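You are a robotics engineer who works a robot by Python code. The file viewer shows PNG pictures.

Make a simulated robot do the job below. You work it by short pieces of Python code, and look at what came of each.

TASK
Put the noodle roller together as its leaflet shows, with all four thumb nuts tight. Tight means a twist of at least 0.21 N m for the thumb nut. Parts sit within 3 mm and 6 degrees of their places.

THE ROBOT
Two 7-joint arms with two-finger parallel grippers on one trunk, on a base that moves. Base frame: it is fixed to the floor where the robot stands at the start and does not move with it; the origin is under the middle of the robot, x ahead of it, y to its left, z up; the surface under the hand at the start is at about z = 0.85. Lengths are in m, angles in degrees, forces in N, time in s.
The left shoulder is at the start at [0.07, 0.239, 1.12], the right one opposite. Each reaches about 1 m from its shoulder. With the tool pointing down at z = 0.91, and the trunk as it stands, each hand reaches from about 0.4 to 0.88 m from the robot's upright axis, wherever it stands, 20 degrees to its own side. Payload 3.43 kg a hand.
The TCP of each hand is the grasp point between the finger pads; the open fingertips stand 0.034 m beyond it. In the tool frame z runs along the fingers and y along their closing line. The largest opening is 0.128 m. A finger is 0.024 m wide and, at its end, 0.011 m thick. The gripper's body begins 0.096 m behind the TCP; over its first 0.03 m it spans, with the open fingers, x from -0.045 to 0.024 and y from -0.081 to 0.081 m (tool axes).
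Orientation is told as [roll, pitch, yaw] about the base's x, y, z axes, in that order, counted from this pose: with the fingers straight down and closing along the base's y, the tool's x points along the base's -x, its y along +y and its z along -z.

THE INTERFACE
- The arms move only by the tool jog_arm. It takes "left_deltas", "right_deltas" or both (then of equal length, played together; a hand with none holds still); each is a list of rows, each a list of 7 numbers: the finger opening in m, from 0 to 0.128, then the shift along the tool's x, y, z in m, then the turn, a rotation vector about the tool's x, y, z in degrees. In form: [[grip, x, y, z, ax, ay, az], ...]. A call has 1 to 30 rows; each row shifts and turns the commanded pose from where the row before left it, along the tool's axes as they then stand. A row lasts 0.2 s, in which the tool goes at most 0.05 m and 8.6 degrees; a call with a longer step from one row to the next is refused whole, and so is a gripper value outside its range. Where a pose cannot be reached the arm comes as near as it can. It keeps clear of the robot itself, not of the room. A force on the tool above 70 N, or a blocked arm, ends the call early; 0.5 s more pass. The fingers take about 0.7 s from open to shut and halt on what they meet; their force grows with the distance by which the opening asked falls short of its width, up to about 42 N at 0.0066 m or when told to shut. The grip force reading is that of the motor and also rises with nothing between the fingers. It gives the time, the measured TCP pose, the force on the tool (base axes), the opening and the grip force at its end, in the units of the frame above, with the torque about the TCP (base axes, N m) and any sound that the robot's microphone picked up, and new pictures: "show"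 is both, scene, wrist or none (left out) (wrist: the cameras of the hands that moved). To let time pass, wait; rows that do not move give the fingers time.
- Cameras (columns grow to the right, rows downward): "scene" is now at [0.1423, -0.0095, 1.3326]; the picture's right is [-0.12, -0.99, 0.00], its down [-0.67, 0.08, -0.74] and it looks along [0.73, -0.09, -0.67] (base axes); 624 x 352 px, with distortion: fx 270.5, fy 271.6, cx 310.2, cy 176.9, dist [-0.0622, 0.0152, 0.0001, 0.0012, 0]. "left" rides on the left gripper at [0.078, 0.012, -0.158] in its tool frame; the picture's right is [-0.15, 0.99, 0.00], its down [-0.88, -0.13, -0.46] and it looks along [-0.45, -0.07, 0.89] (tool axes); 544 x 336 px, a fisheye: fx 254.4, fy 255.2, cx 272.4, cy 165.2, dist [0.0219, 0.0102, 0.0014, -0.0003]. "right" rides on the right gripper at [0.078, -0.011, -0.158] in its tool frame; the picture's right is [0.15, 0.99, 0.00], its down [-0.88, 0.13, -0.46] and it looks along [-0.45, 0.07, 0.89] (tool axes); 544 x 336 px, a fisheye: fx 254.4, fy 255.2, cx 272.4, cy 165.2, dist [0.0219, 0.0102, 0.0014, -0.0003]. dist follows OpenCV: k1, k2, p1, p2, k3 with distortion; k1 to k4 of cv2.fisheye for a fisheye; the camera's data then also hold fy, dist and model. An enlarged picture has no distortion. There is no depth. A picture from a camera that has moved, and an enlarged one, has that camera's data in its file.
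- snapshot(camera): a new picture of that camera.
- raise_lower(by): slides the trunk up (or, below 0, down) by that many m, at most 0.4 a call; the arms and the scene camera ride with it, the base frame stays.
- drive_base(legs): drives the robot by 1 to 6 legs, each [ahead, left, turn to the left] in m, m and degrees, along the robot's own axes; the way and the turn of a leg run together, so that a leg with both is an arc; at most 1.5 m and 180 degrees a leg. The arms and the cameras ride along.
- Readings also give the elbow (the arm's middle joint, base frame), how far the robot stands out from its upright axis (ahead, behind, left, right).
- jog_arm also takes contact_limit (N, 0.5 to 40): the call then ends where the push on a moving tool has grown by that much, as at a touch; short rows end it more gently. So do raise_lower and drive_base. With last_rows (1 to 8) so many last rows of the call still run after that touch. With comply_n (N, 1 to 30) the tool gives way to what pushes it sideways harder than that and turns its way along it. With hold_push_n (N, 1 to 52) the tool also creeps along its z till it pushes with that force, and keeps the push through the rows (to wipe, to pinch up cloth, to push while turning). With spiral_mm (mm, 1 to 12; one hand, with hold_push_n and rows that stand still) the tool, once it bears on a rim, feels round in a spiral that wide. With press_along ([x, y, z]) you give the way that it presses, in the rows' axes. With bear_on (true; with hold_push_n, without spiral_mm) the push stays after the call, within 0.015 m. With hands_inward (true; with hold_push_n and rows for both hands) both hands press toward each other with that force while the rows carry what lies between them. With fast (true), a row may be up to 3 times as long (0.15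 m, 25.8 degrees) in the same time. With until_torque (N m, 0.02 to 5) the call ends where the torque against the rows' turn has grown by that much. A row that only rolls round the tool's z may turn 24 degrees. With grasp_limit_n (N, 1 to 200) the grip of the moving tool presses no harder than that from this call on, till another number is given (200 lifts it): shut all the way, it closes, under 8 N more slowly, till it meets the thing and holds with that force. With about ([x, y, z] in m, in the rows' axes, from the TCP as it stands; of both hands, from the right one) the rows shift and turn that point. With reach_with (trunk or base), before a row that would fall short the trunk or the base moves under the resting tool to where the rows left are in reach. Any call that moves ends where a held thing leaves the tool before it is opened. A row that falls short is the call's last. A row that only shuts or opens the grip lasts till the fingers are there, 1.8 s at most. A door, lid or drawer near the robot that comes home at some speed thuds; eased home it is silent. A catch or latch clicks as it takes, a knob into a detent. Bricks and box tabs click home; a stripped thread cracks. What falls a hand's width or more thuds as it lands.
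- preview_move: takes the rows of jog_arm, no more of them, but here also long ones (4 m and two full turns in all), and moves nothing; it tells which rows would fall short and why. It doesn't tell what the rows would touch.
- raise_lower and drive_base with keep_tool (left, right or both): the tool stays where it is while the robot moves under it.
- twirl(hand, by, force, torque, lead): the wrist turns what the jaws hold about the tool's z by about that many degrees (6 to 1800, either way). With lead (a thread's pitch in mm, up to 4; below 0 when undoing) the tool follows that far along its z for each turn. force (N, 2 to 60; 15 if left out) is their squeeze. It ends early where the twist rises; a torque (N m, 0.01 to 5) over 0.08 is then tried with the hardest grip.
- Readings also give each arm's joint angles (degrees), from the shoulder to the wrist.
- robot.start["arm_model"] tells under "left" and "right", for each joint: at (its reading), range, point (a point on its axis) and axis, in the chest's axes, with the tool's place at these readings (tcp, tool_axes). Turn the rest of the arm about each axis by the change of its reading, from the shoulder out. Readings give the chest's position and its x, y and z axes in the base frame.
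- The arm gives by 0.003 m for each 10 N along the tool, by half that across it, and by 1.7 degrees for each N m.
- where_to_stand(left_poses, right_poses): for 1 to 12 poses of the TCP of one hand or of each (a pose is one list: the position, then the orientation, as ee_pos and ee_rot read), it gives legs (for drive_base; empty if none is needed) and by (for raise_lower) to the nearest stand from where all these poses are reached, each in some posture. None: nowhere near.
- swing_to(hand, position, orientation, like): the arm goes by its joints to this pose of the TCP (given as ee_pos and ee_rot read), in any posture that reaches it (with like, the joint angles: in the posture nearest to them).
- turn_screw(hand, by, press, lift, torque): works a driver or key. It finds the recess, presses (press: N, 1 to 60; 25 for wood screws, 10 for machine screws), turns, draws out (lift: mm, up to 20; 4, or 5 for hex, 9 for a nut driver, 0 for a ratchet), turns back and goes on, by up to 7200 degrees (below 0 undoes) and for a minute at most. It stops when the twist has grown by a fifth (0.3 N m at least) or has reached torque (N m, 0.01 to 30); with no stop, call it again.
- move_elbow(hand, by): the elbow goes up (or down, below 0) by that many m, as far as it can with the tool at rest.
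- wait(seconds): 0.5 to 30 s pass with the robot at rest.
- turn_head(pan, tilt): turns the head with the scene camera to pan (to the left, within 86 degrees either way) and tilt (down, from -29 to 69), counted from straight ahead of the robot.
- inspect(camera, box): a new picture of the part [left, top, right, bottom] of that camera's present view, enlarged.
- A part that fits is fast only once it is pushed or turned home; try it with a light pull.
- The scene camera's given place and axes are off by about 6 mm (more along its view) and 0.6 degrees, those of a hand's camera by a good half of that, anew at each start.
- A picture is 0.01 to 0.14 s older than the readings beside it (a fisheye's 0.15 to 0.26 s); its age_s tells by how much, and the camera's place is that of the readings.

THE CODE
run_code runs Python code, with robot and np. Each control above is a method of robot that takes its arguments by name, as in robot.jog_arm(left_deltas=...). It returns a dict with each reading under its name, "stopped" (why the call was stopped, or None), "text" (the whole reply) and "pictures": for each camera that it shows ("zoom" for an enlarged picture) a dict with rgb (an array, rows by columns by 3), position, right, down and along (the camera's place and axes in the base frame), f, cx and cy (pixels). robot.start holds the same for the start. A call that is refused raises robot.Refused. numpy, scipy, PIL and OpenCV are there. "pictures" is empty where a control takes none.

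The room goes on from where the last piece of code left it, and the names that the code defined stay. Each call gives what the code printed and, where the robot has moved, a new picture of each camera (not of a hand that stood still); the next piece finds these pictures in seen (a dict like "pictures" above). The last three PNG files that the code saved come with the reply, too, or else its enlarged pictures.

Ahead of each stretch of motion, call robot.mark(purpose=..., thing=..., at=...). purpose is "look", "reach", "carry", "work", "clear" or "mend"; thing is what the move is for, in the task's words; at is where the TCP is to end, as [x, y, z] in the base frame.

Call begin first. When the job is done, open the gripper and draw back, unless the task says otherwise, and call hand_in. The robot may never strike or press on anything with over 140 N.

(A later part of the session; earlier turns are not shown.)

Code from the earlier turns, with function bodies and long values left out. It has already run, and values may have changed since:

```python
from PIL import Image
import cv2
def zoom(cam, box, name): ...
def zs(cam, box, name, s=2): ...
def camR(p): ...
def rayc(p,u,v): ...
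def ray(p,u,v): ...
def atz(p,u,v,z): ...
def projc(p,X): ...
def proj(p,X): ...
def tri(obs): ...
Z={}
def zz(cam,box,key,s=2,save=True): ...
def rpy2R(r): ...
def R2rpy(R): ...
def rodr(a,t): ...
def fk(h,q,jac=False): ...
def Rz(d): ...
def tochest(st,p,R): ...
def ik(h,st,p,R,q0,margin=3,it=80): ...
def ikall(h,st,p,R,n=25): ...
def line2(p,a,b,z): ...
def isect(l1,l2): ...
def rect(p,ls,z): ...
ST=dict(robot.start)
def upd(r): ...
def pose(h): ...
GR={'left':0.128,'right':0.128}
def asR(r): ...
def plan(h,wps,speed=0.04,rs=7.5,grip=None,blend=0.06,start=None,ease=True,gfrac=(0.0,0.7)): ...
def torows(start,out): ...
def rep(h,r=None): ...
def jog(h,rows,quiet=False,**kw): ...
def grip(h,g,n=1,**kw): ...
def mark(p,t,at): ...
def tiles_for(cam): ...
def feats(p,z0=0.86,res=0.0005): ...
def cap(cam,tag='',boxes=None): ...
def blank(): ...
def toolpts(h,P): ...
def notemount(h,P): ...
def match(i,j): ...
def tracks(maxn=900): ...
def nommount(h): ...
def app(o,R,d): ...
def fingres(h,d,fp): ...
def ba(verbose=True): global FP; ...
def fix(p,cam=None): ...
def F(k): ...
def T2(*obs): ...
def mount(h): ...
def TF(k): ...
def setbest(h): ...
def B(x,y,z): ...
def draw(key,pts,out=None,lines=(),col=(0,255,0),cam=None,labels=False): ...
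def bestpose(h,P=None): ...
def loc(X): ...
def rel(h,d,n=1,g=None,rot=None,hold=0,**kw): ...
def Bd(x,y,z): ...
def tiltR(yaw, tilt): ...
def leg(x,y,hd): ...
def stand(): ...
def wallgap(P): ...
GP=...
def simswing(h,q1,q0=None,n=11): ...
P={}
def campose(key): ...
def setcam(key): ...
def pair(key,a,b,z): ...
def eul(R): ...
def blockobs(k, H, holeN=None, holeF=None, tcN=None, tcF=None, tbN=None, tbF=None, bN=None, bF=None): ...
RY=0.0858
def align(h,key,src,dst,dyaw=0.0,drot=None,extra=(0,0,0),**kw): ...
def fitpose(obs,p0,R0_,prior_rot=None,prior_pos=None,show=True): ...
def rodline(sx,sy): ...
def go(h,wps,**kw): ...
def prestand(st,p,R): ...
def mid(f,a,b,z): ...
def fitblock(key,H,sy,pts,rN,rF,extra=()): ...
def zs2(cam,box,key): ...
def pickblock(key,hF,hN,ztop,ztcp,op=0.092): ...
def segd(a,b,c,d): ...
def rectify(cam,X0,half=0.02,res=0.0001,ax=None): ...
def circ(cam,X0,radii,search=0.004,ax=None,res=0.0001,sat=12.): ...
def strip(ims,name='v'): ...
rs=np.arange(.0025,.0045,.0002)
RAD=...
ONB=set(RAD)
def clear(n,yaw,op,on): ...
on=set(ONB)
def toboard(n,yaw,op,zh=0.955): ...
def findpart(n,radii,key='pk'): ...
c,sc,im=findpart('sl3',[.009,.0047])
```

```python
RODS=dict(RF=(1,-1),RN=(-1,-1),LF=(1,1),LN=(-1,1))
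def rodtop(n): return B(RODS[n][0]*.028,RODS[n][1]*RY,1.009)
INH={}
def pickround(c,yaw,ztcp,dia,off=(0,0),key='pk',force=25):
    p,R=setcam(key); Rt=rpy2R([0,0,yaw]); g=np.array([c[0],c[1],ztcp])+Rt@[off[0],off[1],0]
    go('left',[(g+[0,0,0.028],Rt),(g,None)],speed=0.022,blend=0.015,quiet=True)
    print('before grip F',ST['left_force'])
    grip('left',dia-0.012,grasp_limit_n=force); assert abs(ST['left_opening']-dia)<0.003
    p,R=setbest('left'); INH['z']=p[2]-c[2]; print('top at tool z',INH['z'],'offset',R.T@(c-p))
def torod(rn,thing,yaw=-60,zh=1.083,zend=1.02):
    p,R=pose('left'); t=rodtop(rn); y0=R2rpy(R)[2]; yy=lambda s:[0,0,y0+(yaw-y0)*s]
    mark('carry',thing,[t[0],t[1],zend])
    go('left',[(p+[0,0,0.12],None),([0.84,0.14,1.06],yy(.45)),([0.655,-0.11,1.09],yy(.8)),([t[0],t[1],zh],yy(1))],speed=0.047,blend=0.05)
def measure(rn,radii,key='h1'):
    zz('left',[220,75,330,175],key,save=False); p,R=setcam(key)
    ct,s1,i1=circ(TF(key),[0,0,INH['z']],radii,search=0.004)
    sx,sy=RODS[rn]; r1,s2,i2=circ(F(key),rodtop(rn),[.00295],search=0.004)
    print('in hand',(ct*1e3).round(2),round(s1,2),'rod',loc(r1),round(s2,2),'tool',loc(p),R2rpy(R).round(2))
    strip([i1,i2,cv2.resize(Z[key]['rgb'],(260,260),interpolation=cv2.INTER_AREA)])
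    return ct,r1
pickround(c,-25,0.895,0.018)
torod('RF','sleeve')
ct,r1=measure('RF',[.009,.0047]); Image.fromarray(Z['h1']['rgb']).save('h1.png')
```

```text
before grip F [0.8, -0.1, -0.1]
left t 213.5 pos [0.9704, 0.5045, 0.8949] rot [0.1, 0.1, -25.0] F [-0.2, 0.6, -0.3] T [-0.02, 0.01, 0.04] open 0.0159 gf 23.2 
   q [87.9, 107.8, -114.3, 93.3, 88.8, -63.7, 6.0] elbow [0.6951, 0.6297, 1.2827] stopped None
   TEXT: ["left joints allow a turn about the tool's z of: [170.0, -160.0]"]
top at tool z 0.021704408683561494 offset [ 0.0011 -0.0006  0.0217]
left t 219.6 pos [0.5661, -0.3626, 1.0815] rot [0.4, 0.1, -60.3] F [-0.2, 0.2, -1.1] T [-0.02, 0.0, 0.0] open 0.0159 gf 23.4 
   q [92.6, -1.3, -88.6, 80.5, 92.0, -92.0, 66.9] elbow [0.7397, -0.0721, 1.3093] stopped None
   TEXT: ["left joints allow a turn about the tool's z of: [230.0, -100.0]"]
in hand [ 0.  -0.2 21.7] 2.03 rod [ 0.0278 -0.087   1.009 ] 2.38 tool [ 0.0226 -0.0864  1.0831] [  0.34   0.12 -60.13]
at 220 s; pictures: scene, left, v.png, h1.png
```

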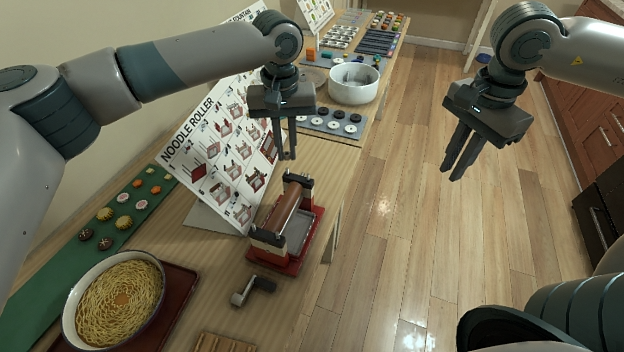

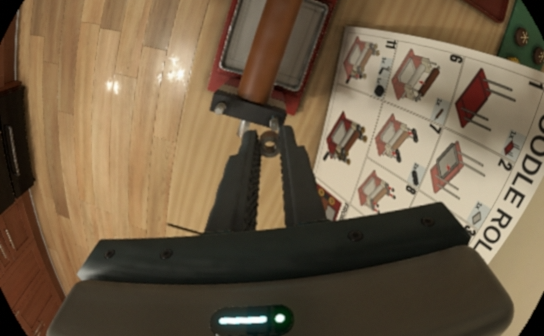

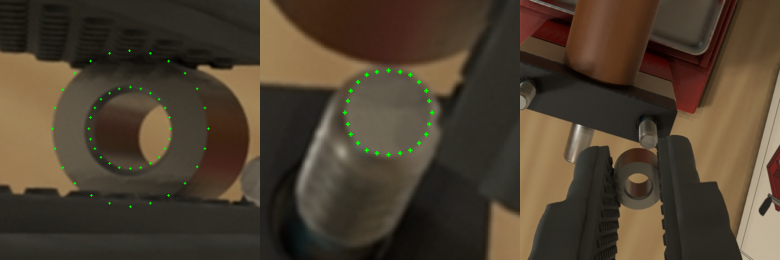

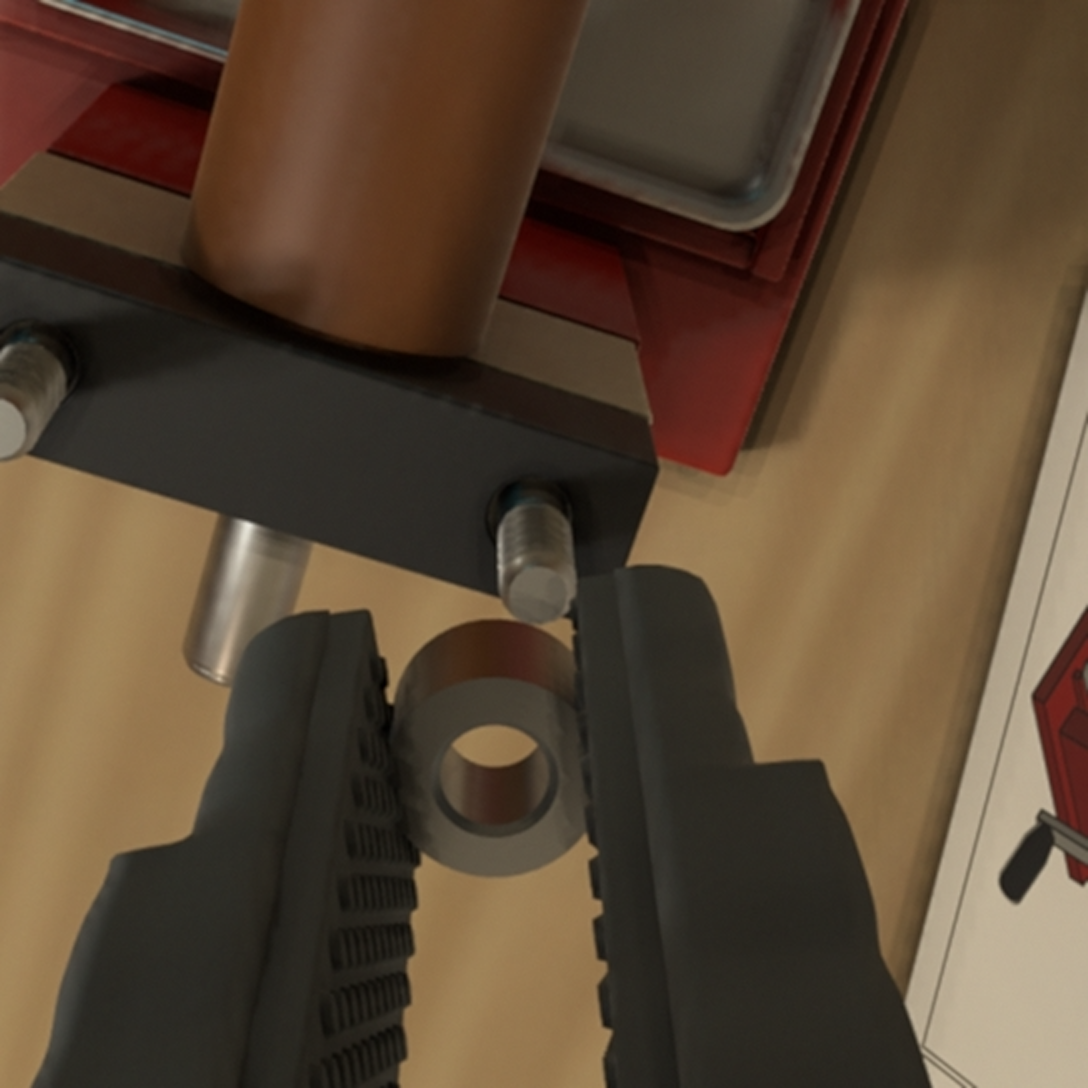

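```python
def seton(ct,r1,hgt,down,lim=5,key='h1',gap=0.003,n=None):
    p,R=setcam(key); src=p+R@(ct+[0,0,hgt]); rp=R2rpy(R)
    Q=rpy2R([0,0,rp[2]])@R.T
    align('left',key,src,r1,drot=Q,extra=(-0.0002,-0.0002,gap),quiet=True)
    r=rel('left',[0,0,-down],n=n or int(np.ceil(down/0.004)),contact_limit=lim)
    p,R=bestpose('left'); print('tool',loc(p),'part bottom z',round(p[2]-ct[2]-hgt,4)); return p[2]-ct[2]-hgt
zb=seton(ct,r1,0.014,0.034)
```

```text
left t 223.2 pos [0.5717, -0.3627, 1.0197] rot [-0.3, -0.1, -60.2] F [-1.6, 1.3, 0.2] T [0.02, 0.01, 0.02] open 0.0159 gf 22.9 
   q [87.3, -0.6, -91.7, 80.6, 87.5, -87.5, 66.3] elbow [0.7429, -0.0662, 1.2708] stopped stopped in row 9 (left hand): the force on the tool changed by as much as was asked; the commanded pose now lies on the row's line, as far along as the tool got
   TEXT: ["left joints allow a turn about the tool's z of: [230.0, -110.0]", "stopped in row 9 (left hand): the force on the tool changed by as much as was asked; the commanded pose now lies on the row's line, as far along as the tool got"]
tool [ 0.0292 -0.0864  1.0203] part bottom z 0.9845
at 223 s; pictures: scene, left
```

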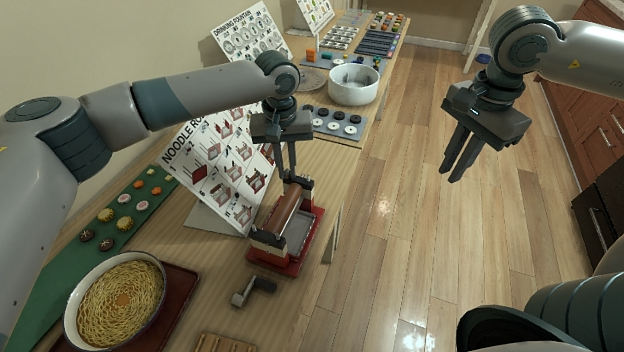

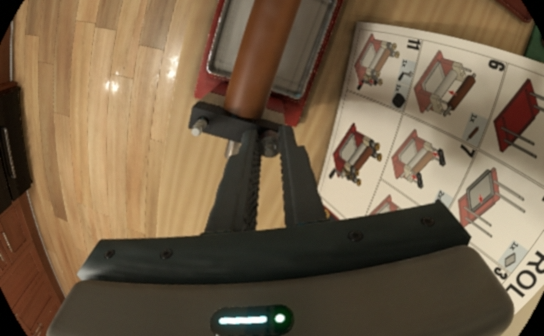

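```python
def release(thing,op):
    p,R=pose('left'); mark('clear',thing,[p[0],p[1],1.085]); grip('left',op,quiet=True)
def sleeve(n,yaw,rn,op=0.027,off=(0,0)):
    toboard(n,yaw,op)
    c,sc,im=findpart(n,[.009,.0047]); strip([im],'pkv'); assert sc>2.0 and np.linalg.norm(c-P[n])<0.0035
    pickround(c,yaw,0.8955,0.018,off=off)
    torod(rn,'sleeve',zh=1.093)
    ct,r1=measure(rn,[.009,.0047]); assert np.hypot(ct[0],ct[1])<0.003 and np.linalg.norm(r1-rodtop(rn))<0.003
    return seton(ct,r1,0.014,0.034)
release('sleeve',0.027)
zb=sleeve('sl4',-20,'RN')
```

```text
left t 229.8 pos [0.8887, 0.6684, 0.9519] rot [-0.3, 0.1, -20.0] F [-0.5, -0.3, 0.2] T [-0.01, 0.02, -0.01] open 0.0272 gf 0.1 
   q [90.1, 126.7, -106.4, 89.5, 90.4, -73.6, -12.1] elbow [0.5656, 0.68, 1.2837] stopped None
   TEXT: ["left joints allow a turn about the tool's z of: [160.0, -180.0]"]
sl4 found [0.8917 0.6685 0.8738] shift mm [1.6 1.6 0. ] score 2.91
before grip F [0.2, 0.5, 0.4]
left t 233.1 pos [0.8922, 0.6673, 0.8948] rot [0.1, 0.0, -20.1] F [-0.7, 0.5, 0.6] T [-0.02, 0.02, -0.02] open 0.0168 gf 23.0 
   q [94.2, 124.6, -116.1, 86.7, 88.6, -67.2, -11.9] elbow [0.5811, 0.6772, 1.2612] stopped None
   TEXT: ["left joints allow a turn about the tool's z of: [160.0, -180.0]"]
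top at tool z 0.020895066111912386 offset [0.001  0.0014 0.0209]
left t 240.1 pos [0.5107, -0.3665, 1.0907] rot [0.1, 0.1, -60.2] F [0.7, 0.0, -0.3] T [0.01, 0.0, 0.01] open 0.0168 gf 23.1 
   q [91.5, -5.9, -86.4, 81.1, 90.8, -93.6, 72.1] elbow [0.713, -0.0928, 1.3081] stopped None
   TEXT: ["left joints allow a turn about the tool's z of: [240.0, -100.0]"]
in hand [ 1.2 -0.2 20.9] 2.24 rod [-0.0268 -0.0838  1.009 ] 2.44 tool [-0.0305 -0.0841  1.0901] [  0.21   0.12 -60.19]
left t 243.8 pos [0.5165, -0.3665, 1.02] rot [0.1, -0.2, -60.2] F [-0.9, 1.6, 0.2] T [0.03, 0.04, 0.03] open 0.0172 gf 22.4 
   q [85.6, -5.6, -90.0, 81.0, 85.3, -89.7, 71.6] elbow [0.7131, -0.0877, 1.2616] stopped stopped in row 9 (left hand): the force on the tool changed by as much as was asked; the commanded pose now lies on the row's line, as far along as the tool got
   TEXT: ["left joints allow a turn about the tool's z of: [240.0, -100.0]", "stopped in row 9 (left hand): the force on the tool changed by as much as was asked; the commanded pose now lies on the row's line, as far along as the tool got"]
tool [-0.0257 -0.0872  1.02  ] part bottom z 0.9852
at 244 s; pictures: scene, left, pkv.png, v.png
```

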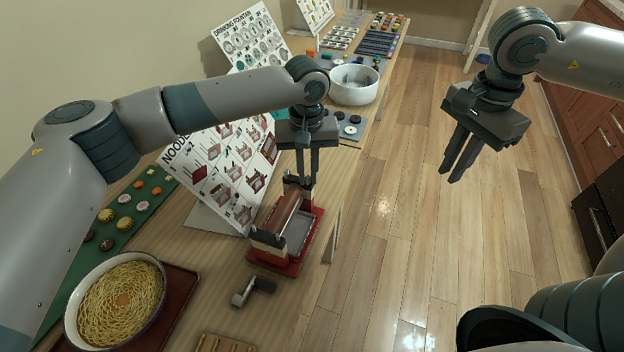

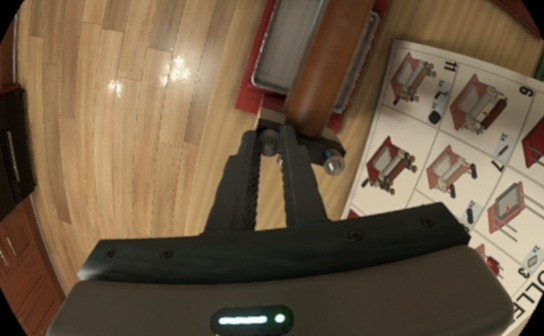

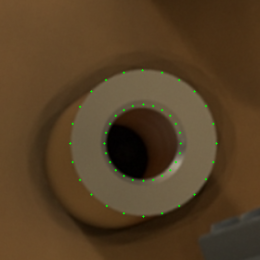

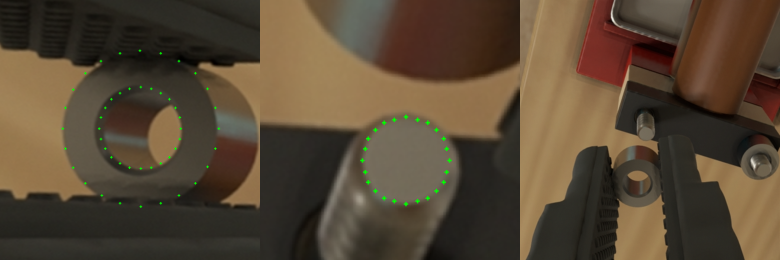

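```python
ONB-={'sl3','sl4'}; print(clear('sl1',0,.027,ONB))
release('sleeve',0.027)
zb=sleeve('sl1',0,'LF')
```

```text
((np.float64(0.011560013503373568), 'nut1'), np.float64(0.06532597058929712))
left t 251.1 pos [0.8958, 0.6359, 0.9521] rot [-0.1, 0.2, -0.2] F [0.3, 0.1, 0.8] T [0.0, -0.02, -0.01] open 0.0266 gf 0.0 
   q [85.2, 124.7, -105.9, 93.5, 91.8, -70.0, 13.2] elbow [0.5769, 0.6781, 1.3045] stopped None
   TEXT: ["left joints allow a turn about the tool's z of: [180.0, -160.0]"]
sl1 found [0.8983 0.6313 0.8738] shift mm [ 1.9 -2.1  0. ] score 2.64
before grip F [0.1, -0.6, 0.6]
left t 253.3 pos [0.8995, 0.6291, 0.8935] rot [0.0, 0.2, 0.2] F [0.4, -0.3, -0.7] T [0.0, 0.0, -0.03] open 0.0169 gf 22.9 
   q [87.8, 121.6, -115.2, 91.2, 90.7, -63.1, 14.6] elbow [0.6002, 0.6761, 1.2826] stopped None
   TEXT: ["left joints allow a turn about the tool's z of: [180.0, -150.0]"]
top at tool z 0.02036027484573688 offset [-0.      0.0022  0.0204]
left t 259.4 pos [0.5558, -0.1898, 1.0922] rot [0.1, -0.3, -60.0] F [0.5, -0.4, 0.5] T [-0.02, 0.01, 0.01] open 0.0169 gf 22.5 
   q [88.4, 14.6, -82.7, 118.0, 91.4, -97.0, 88.5] elbow [0.8261, 0.0177, 1.2906] stopped None
   TEXT: ["left joints allow a turn about the tool's z of: [260.0, -80.0]"]
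in hand [-0.1   0.5  20.36] 1.95 rod [0.0292 0.0867 1.009 ] 2.89 tool [0.0244 0.0873 1.0921] [  0.11  -0.28 -60.17]
left t 262.9 pos [0.5594, -0.1912, 1.0196] rot [0.4, 0.4, -60.2] F [-1.7, 1.7, -0.3] T [0.03, 0.05, 0.02] open 0.0167 gf 22.9 
   q [82.6, 15.2, -87.3, 117.1, 84.2, -94.1, 86.6] elbow [0.8205, 0.0219, 1.2374] stopped stopped in row 9 (left hand): the force on the tool changed by as much as was asked; the commanded pose now lies on the row's line, as far along as the tool got
   TEXT: ["left joints allow a turn about the tool's z of: [250.0, -90.0]", "stopped in row 9 (left hand): the force on the tool changed by as much as was asked; the commanded pose now lies on the row's line, as far along as the tool got"]
tool [0.0291 0.0857 1.0199] part bottom z 0.9856
at 263 s; pictures: scene, left, pkv.png, v.png
```

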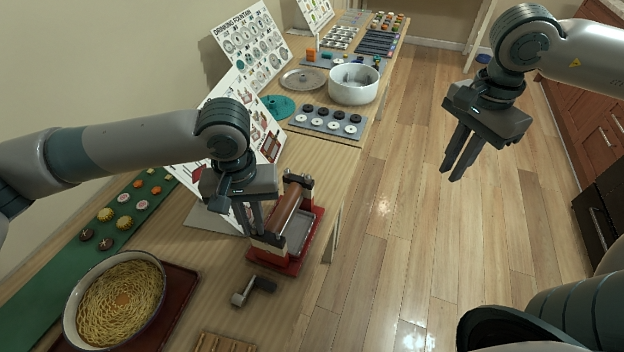

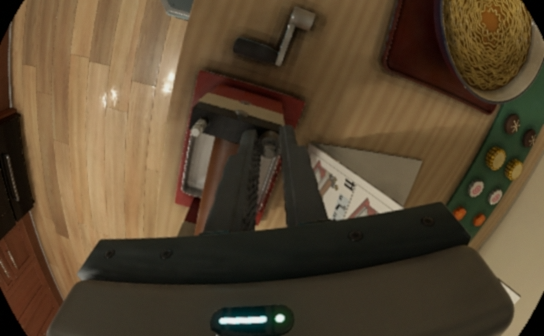

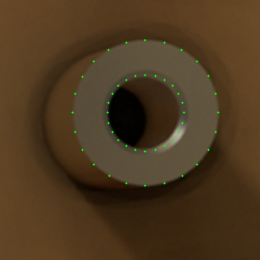

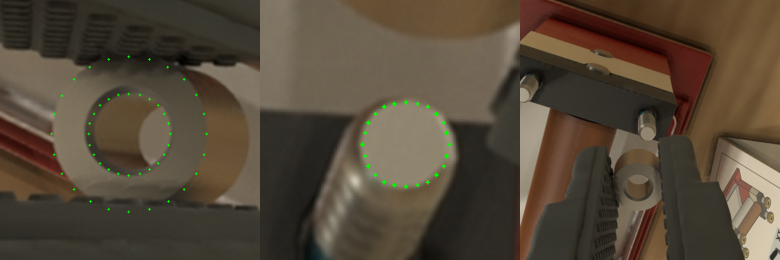

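```python
def pickcareful(n,c,radii,yaw,ztcp,dia,off=(0,0),force=25,Rt=None):
    p,R=setcam('pk'); Rt=rpy2R([0,0,yaw]) if Rt is None else Rt; g=np.array([c[0],c[1],ztcp])+Rt@[off[0],off[1],0]
    go('left',[([g[0],g[1],c[2]+0.034+0.005],Rt)],speed=0.022,quiet=True)
    c,sc,im=findpart(n,radii); strip([im,cv2.resize(Z['pk']['rgb'],(260,260),interpolation=cv2.INTER_AREA)],'pkv'); assert sc>1.7
    p,R=setcam('pk'); g=np.array([c[0],c[1],ztcp])+Rt@[off[0],off[1],0]; d=g-p; print('corr',d)
    rows=[[GR['left']]+list(R.T@np.array([d[0],d[1],-0.002]))+[0,0,0]]+[[GR['left']]+list(R.T@np.array([0,0,(d[2]+0.002)/4]))+[0,0,0]]*4
    r=jog('left',[[float(x) for x in w] for w in rows],contact_limit=4,quiet=True); assert not r['stopped'],r['stopped']
    grip('left',dia-0.012,grasp_limit_n=force); assert abs(ST['left_opening']-dia)<0.003
    p,R=setbest('left'); INH['z']=p[2]-c[2]; print('top at tool z',INH['z'],'offset',R.T@(c-p))
release('sleeve',0.027)
toboard('sl2',-3,0.025)
c,sc,im=findpart('sl2',[.009,.0047]); assert sc>2.0 and np.linalg.norm(c-P['sl2'])<0.0035
pickcareful('sl2',c,[.009,.0047],-3,0.8955,0.018,off=(0,0.0007))
torod('LN','sleeve',zh=1.093)
ct,r1=measure('LN',[.009,.0047]); assert np.hypot(ct[0],ct[1])<0.003 and np.linalg.norm(r1-rodtop('LN'))<0.003
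zb=seton(ct,r1,0.014,0.034)
```

```text
left t 269.4 pos [0.9965, 0.5915, 0.9516] rot [-0.1, 0.1, -2.9] F [0.7, 0.6, -0.5] T [-0.01, 0.02, 0.01] open 0.0256 gf 0.1 
   q [78.4, 109.9, -102.0, 80.5, 98.4, -68.2, 10.8] elbow [0.6821, 0.6361, 1.3068] stopped None
   TEXT: ["left joints allow a turn about the tool's z of: [180.0, -160.0]"]
sl2 found [0.9993 0.5897 0.8738] shift mm [0.4 1.  0. ] score 2.75
sl2 found [0.9999 0.5902 0.8738] shift mm [1.  1.5 0. ] score 2.45
corr [-0.0008  0.003  -0.0168]
left t 273.1 pos [1.0006, 0.5908, 0.8963] rot [0.0, -0.2, -3.0] F [0.6, -0.1, 0.0] T [0.04, -0.02, 0.01] open 0.0167 gf 24.2 
   q [79.8, 106.2, -111.8, 76.9, 101.0, -59.8, 9.4] elbow [0.7025, 0.6232, 1.2922] stopped None
   TEXT: ["left joints allow a turn about the tool's z of: [180.0, -160.0]"]
top at tool z 0.0222791613727068 offset [ 0.0007 -0.0011  0.0223]
left t 279.6 pos [0.4984, -0.1919, 1.0976] rot [0.2, -0.1, -60.4] F [-0.2, 0.2, -0.6] T [0.03, 0.04, 0.03] open 0.0167 gf 24.4 
   q [88.2, 7.6, -81.1, 118.7, 92.3, -98.6, 96.0] elbow [0.7884, -0.0243, 1.2824] stopped None
   TEXT: ["left joints allow a turn about the tool's z of: [260.0, -70.0]"]
in hand [-0.3  -0.3  22.28] 2.16 rod [-0.0269  0.085   1.009 ] 3.02 tool [-0.0311  0.0878  1.097 ] [  0.17  -0.02 -60.3 ]
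left t 283.2 pos [0.5042, -0.1945, 1.0212] rot [-0.4, -0.4, -60.5] F [-1.2, 1.0, -0.6] T [0.02, 0.0, -0.02] open 0.0167 gf 24.4 
   q [81.7, 8.8, -87.1, 118.6, 82.9, -95.0, 94.1] elbow [0.7917, -0.0156, 1.2316] stopped stopped in row 9 (left hand): the force on the tool changed by as much as was asked; the commanded pose now lies on the row's line, as far along as the tool got
   TEXT: ["left joints allow a turn about the tool's z of: [260.0, -80.0]", "stopped in row 9 (left hand): the force on the tool changed by as much as was asked; the commanded pose now lies on the row's line, as far along as the tool got"]
tool [-0.0267  0.0862  1.021 ] part bottom z 0.9848
at 283 s; pictures: scene, left, pkv.png, v.png
```

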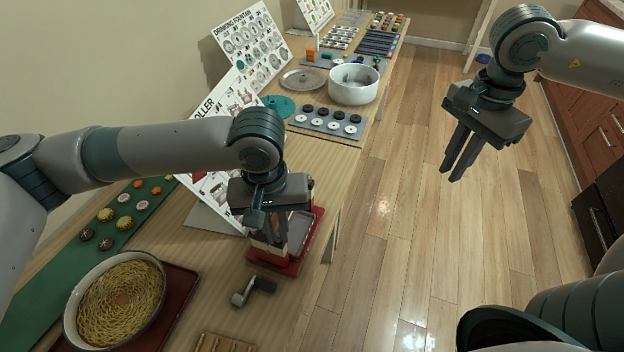

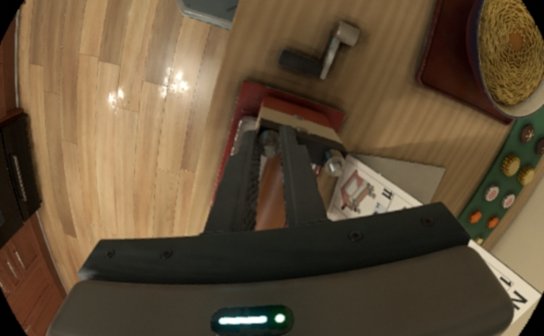

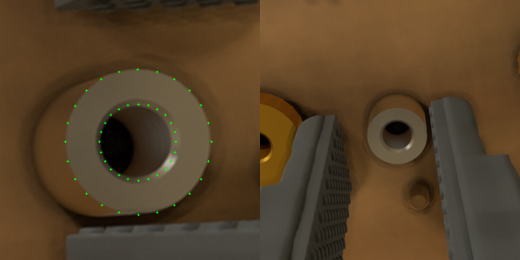

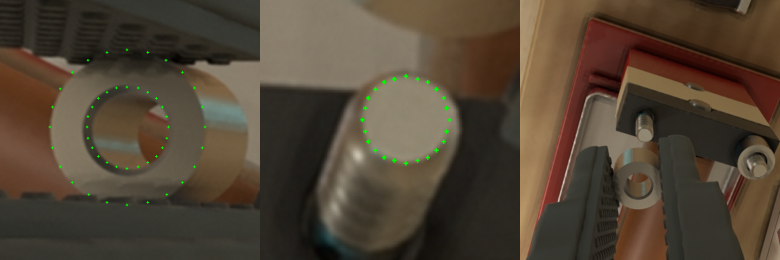

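```python
ONB-={'sl1','sl2'}; print(clear('nut3',-10,.037,ONB))
release('sleeve',0.027)
toboard('nut3',-10,0.037)
c,sc,im=findpart('nut3',[.014,.0045])
zz('left',[235,85,325,175],'n1'); zz('scene',[245,165,335,275],'s2',s=1)
```

```text
((np.float64(0.01705537336792421), 'peg3'), np.float64(0.038495341639345426))
left t 289.7 pos [0.9929, 0.5459, 0.9547] rot [0.1, 0.1, -10.2] F [-0.3, -0.3, 0.5] T [0.0, 0.02, 0.04] open 0.0368 gf 0.0 
   q [73.1, 109.3, -97.0, 87.4, 97.1, -67.4, 11.5] elbow [0.6908, 0.6301, 1.3169] stopped None
   TEXT: ["left joints allow a turn about the tool's z of: [180.0, -160.0]"]
nut3 found [0.9948 0.5469 0.8738] shift mm [0.6 0.3 0. ] score 2.56
at 290 s; pictures: scene, left, n1.png, s2.png
```

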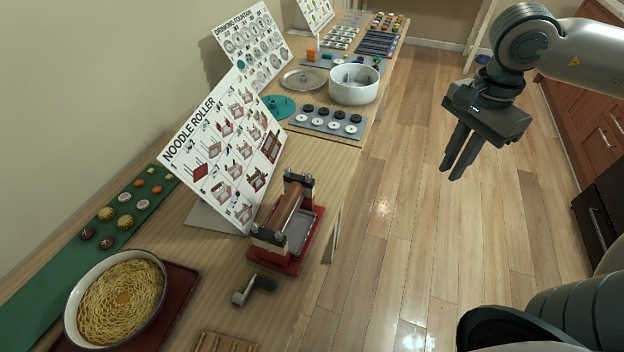

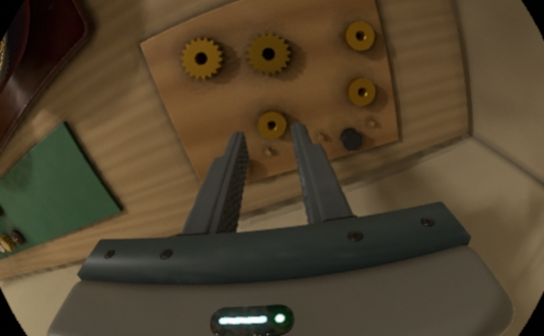

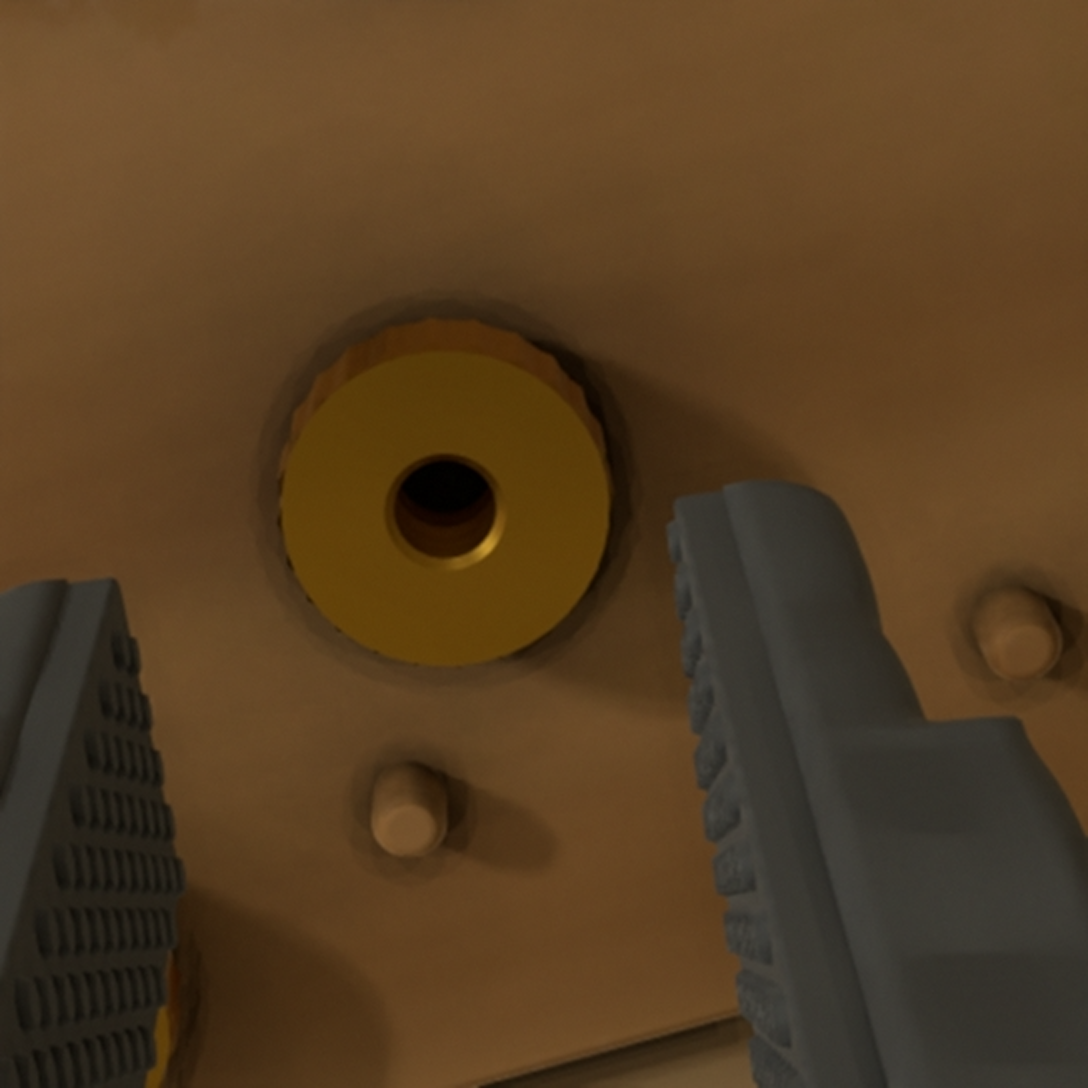

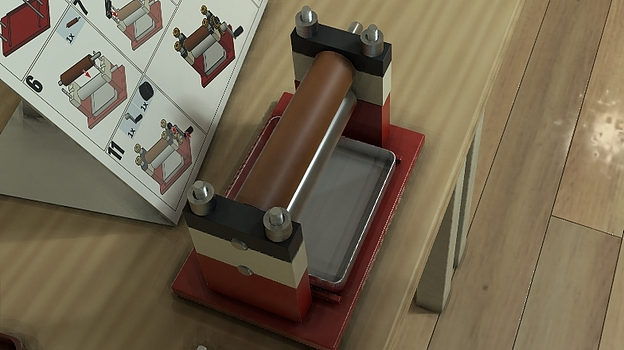

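```python
NR=[.014,.005]
c,sc,im=circ(F('pk'),P['nut3'],NR,search=.005); print(c,sc)
pickcareful('nut3',c,NR,-10,0.897,0.028,force=30)
torod('RF','thumb nut',yaw=15,zh=1.105,zend=1.04)
ct,r1=measure('RF',NR); Image.fromarray(Z['h1']['rgb']).save('h1.png')
```

```text
[0.995  0.5468 0.8738] 2.4135756492614746
nut3 found [0.9948 0.5497 0.8738] shift mm [0.6 3.1 0. ] score 2.16
corr [-0.0002  0.0002 -0.0153]
left t 293.3 pos [0.9949, 0.5469, 0.897] rot [0.1, 0.0, -9.5] F [1.4, 0.7, -0.2] T [-0.03, 0.02, 0.02] open 0.0264 gf 28.3 
   q [71.5, 105.5, -105.0, 84.0, 99.2, -58.0, 11.0] elbow [0.7104, 0.6194, 1.3038] stopped None
   TEXT: ["left joints allow a turn about the tool's z of: [180.0, -160.0]"]
top at tool z 0.023202395820561605 offset [-0.      0.0028  0.0232]
left t 299.9 pos [0.5675, -0.3581, 1.1079] rot [-0.2, 0.2, 14.6] F [-0.2, -0.5, 0.2] T [0.01, 0.03, 0.01] open 0.0264 gf 28.1 
   q [90.8, -0.7, -83.1, 81.6, 89.5, -96.5, 142.1] elbow [0.7439, -0.0685, 1.3032] stopped None
   TEXT: ["left joints allow a turn about the tool's z of: [310.0, -30.0]"]
in hand [-1.3  0.1 23.2] 2.3 rod [ 0.025  -0.0865  1.009 ] 2.22 tool [ 0.0264 -0.0816  1.1086] [-0.1   0.2  14.65]
at 300 s; pictures: scene, left, pkv.png, v.png, h1.png
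```

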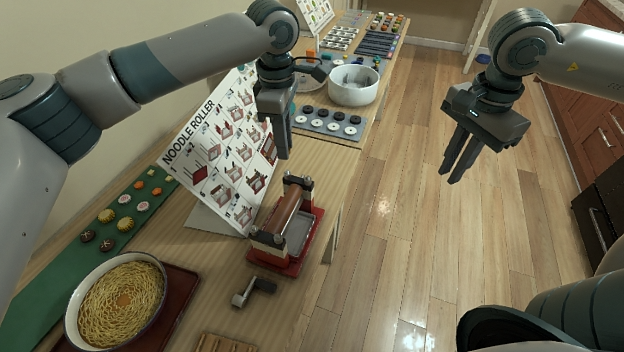

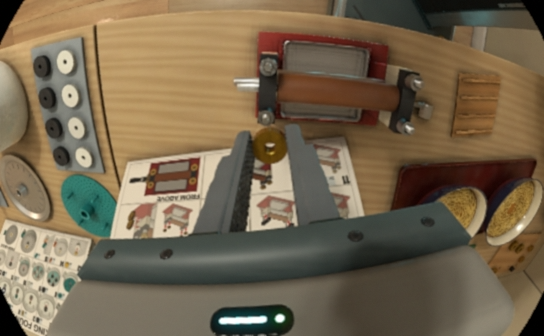

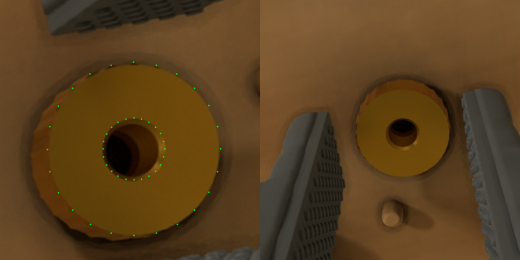

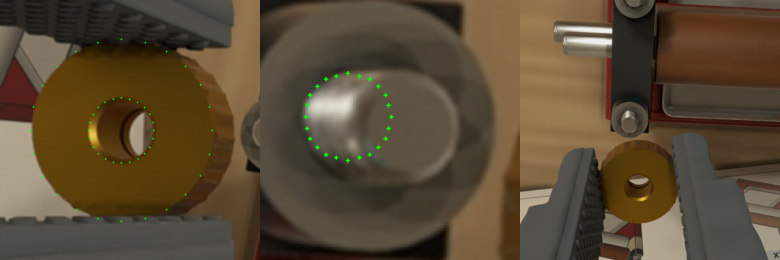

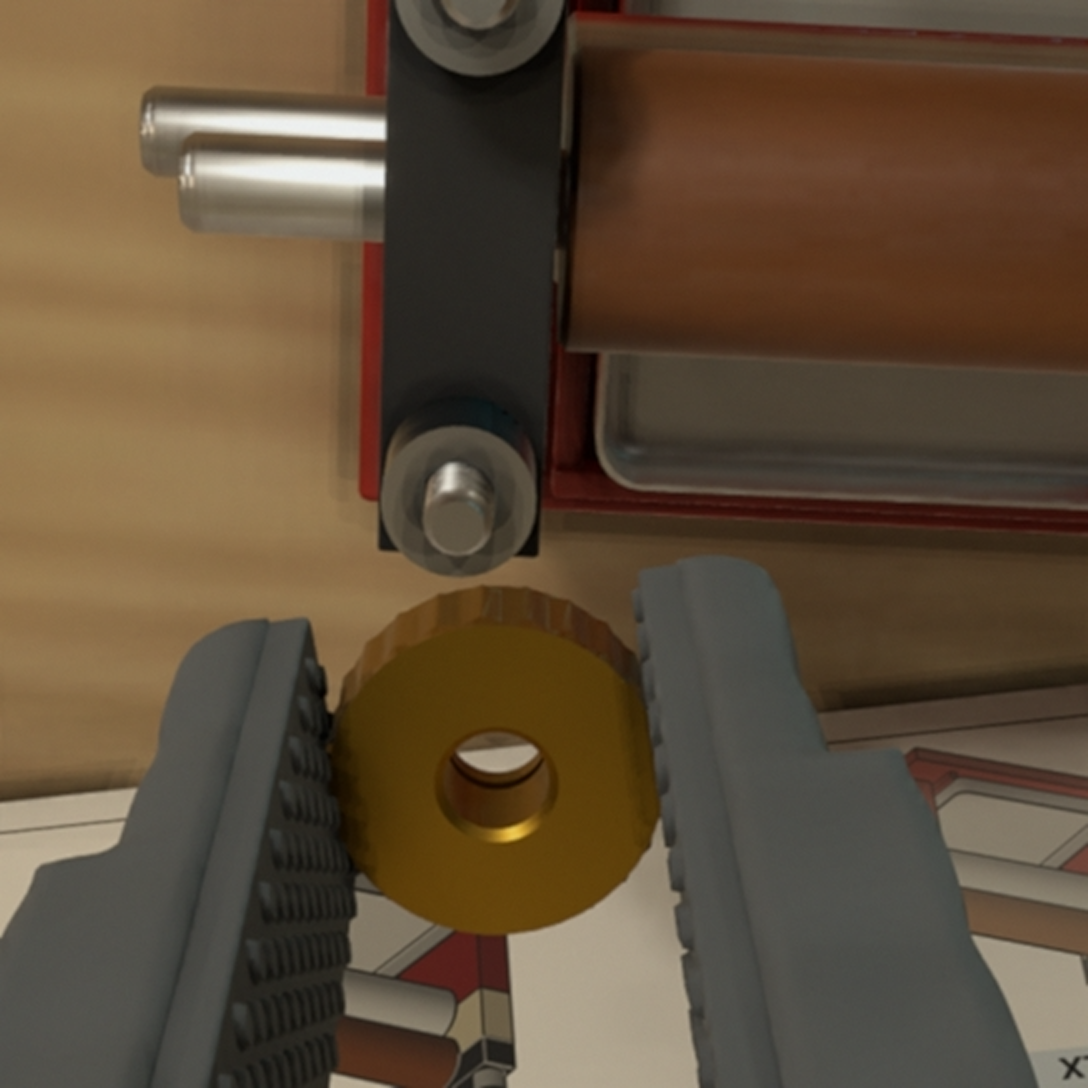

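```python
def measure2(rn,key='h1',uv=None,shoot=True):
    if shoot: zz('left',[220,75,330,175],key,save=False)
    p,R=setcam(key)
    ct,s1,i1=circ(TF(key),[0,0,INH['z']],NR,search=0.010 if INH.get('wide') else 0.004)
    sl,s3,i3=circ(F(key),rodtop(rn)-[0,0,.0105],[.009],search=0.004)
    X0=sl+[0,0,.0105] if uv is None else atz(F(key),*uv,1.009)
    r1,s2,i2=circ(F(key),X0,[.00295],search=0.001,sat=4.)
    print('in hand',(ct*1e3).round(2),round(s1,2),'sleeve',loc(sl),'rod',loc(r1),round(s2,2),'tool',loc(p),R2rpy(R).round(2))
    strip([i1,i3,i2,cv2.resize(Z[key]['rgb'],(260,260),interpolation=cv2.INTER_AREA)])
    return ct,r1
print(loc(atz(F('h1'),458,527,1.009)))
ct,r1=measure2('RF',shoot=False)
for dz in (-.002,0,.002):
    rs=np.arange(.0134,.0148,.0001); sc=[circ(TF('h1'),[ct[0]-dz*.44,0,INH['z']+dz],[r],search=.001)[1] for r in rs]; print(dz,rs[int(np.argmax(sc))].round(4),max(sc))
```

```text
[ 0.0294 -0.0859  1.009 ]
in hand [-1.3  0.1 23.2] 2.3 sleeve [ 0.0298 -0.0861  0.9985] rod [ 0.0294 -0.086   1.009 ] 1.61 tool [ 0.0264 -0.0816  1.1086] [-0.1   0.2  14.65]
-0.002 0.0138 2.3369040489196777
0 0.0139 2.3310418128967285
0.002 0.0141 2.3318986892700195
at 300 s; pictures: v.png
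```

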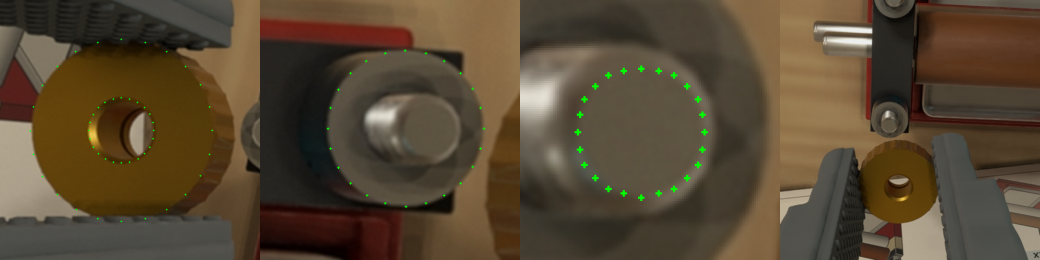

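```python
zb=seton(ct,r1,0.014,0.012,lim=3,gap=0.003,n=8)
zz('left',[225,95,315,185],'h2',s=1); zz('scene',[268,160,320,190],'s2',s=1)
```

```text
left t 303.3 pos [0.5683, -0.3631, 1.0402] rot [0.2, -0.2, 15.0] F [-1.9, 0.2, 1.0] T [0.0, 0.05, 0.0] open 0.0267 gf 25.0 
   q [86.0, -1.3, -85.9, 80.1, 85.1, -93.5, 141.4] elbow [0.7399, -0.0735, 1.2612] stopped stopped in row 7 (left hand): the force on the tool changed by as much as was asked; the commanded pose now lies on the row's line, as far along as the tool got
   TEXT: ["left joints allow a turn about the tool's z of: [310.0, -30.0]", "stopped in row 7 (left hand): the force on the tool changed by as much as was asked; the commanded pose now lies on the row's line, as far along as the tool got"]
tool [ 0.0262 -0.0859  1.0404] part bottom z 1.0032
at 303 s; pictures: scene, left, h2.png, s2.png
```

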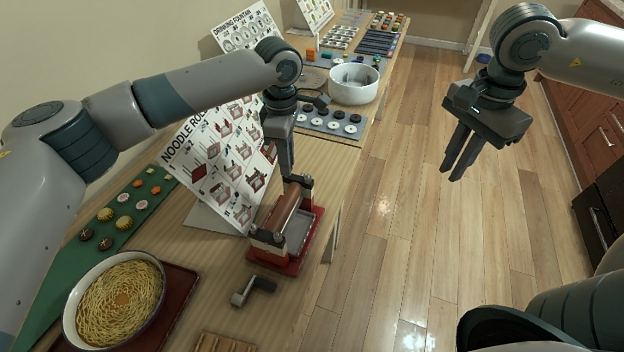

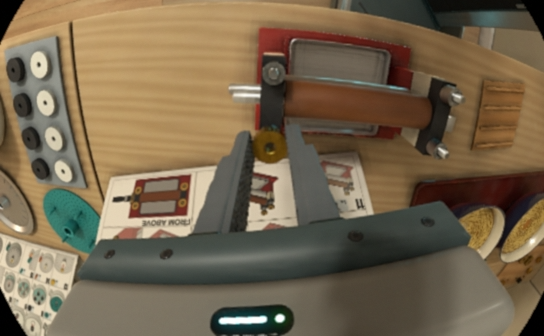

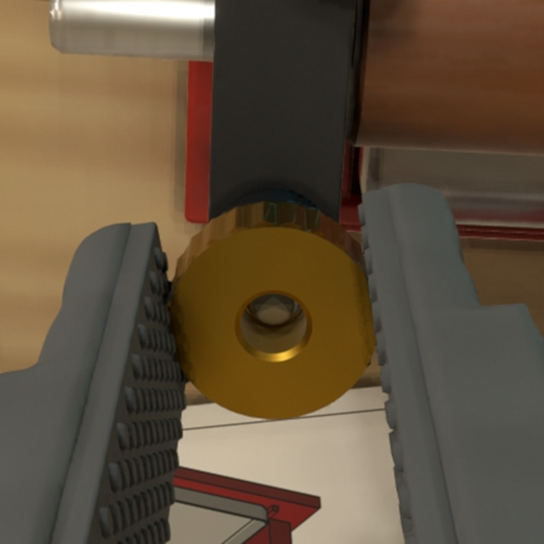

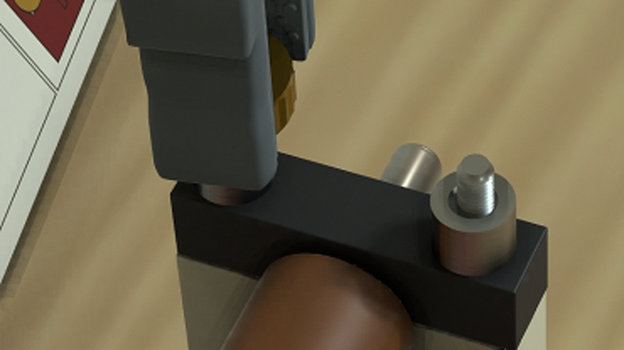

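```python
mark('work','thumb nut',list(rodtop('RF')[:2])+[1.03])
z0=bestpose('left')[0][2]
r=jog('left',[[GR['left'],0,0,0,0,0,20]]*15,hold_push_n=4,about=[float(ct[0])+0.0002,float(ct[1]),0.0],until_torque=0.15)
print(loc(bestpose('left')[0]),z0)
zz('left',[225,95,315,185],'h2',s=1); zz('scene',[268,160,320,190],'s2',s=1)
```

```text
left t 307.6 pos [0.5695, -0.365, 1.04] rot [-0.3, 0.1, 74.7] F [0.6, -0.3, 2.2] T [-0.03, 0.02, 0.03] open 0.0264 gf 24.8 
   q [86.5, -1.1, -86.8, 80.2, 85.6, -92.4, -159.0] elbow [0.7424, -0.0676, 1.2655] stopped None
   TEXT: ["left joints allow a turn about the tool's z of: [10.0, -330.0]"]
[ 0.0281 -0.0882  1.0401] 1.0403877604327991
at 308 s; pictures: scene, left, h2.png, s2.png
```

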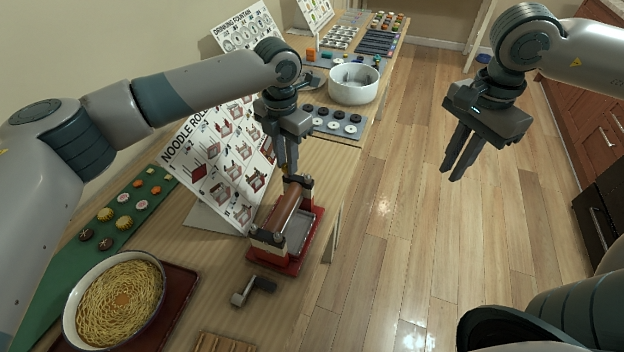

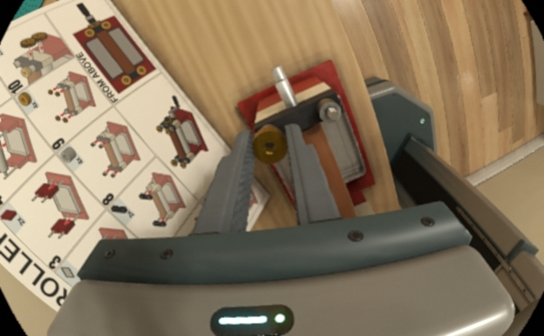

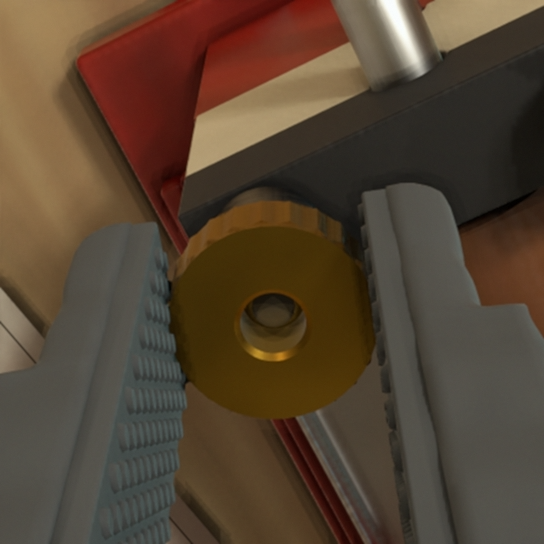

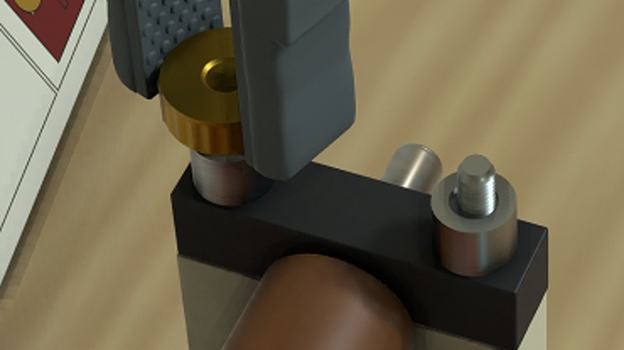

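```python
r=rel('left',[0,0,0.0025],n=3,hold=3)
print(loc(bestpose('left')[0]))
```

```text
left t 308.8 pos [0.5695, -0.365, 1.04] rot [-0.2, 0.1, 74.7] F [-0.8, -2.3, -3.3] T [-0.05, 0.02, -0.04] open 0.0264 gf 24.6 
   q [86.5, -1.0, -86.8, 80.4, 85.6, -92.4, -158.8] elbow [0.742, -0.0696, 1.2635] stopped None
   TEXT: ["left joints allow a turn about the tool's z of: [10.0, -330.0]"]
[ 0.0281 -0.0883  1.0401]
at 309 s; pictures: scene
```

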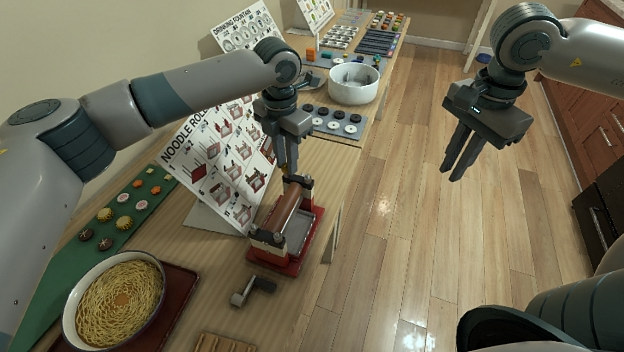

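```python
def recentre(ct,back,dz=0.001):
    rows=[[0.036,0,0,0,0,0,0],[0.036,float(ct[0]),float(ct[1]),dz,0,0,0]]+[[0.036,0,0,0,0,0,-back/np.ceil(back/24)]]*int(np.ceil(back/24))
    return jog('left',[[float(x) for x in w] for w in rows],quiet=True)
grip('left',0.036,quiet=True)
jog('left',[[0.036,float(ct[0])+0.0002,float(ct[1]),0.0015,0,0,0]]+[[0.036,0,0,0,0,0,-22.5]]*8)
r=upd(robot.twirl(hand='left',by=720,force=15,torque=0.3,lead=1.25)); GR['left']=ST['left_opening']; rep('left',r)
print(loc(bestpose('left')[0]))
zz('left',[225,95,315,185],'h2',s=1); zz('scene',[268,160,320,190],'s2',s=1)
```

```text
left t 312.0 pos [0.5698, -0.3629, 1.04] rot [0.0, 0.2, -105.0] F [-0.2, -0.2, 0.2] T [0.05, 0.01, 0.04] open 0.0365 gf 0.0 
   q [82.3, -1.4, -81.0, 80.3, 80.8, -97.7, 20.6] elbow [0.7396, -0.0683, 1.2385] stopped None
   TEXT: ["left joints allow a turn about the tool's z of: [190.0, -150.0]"]
left t 360.1 pos [0.571, -0.3635, 1.0365] rot [0.1, 1.0, -104.9] F [-0.6, 0.1, -0.1] T [0.05, -0.02, -0.02] open 0.0419 gf 0.1 
   q [69.2, -6.3, -61.9, 79.3, 61.7, -114.5, 14.8] elbow [0.6936, -0.0785, 1.1514] stopped None
   TEXT: ['fingers rolled: 720.0', 'strokes: 6']
[ 0.0287 -0.0874  1.036 ]
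at 360 s; pictures: scene, left, h2.png, s2.png
```

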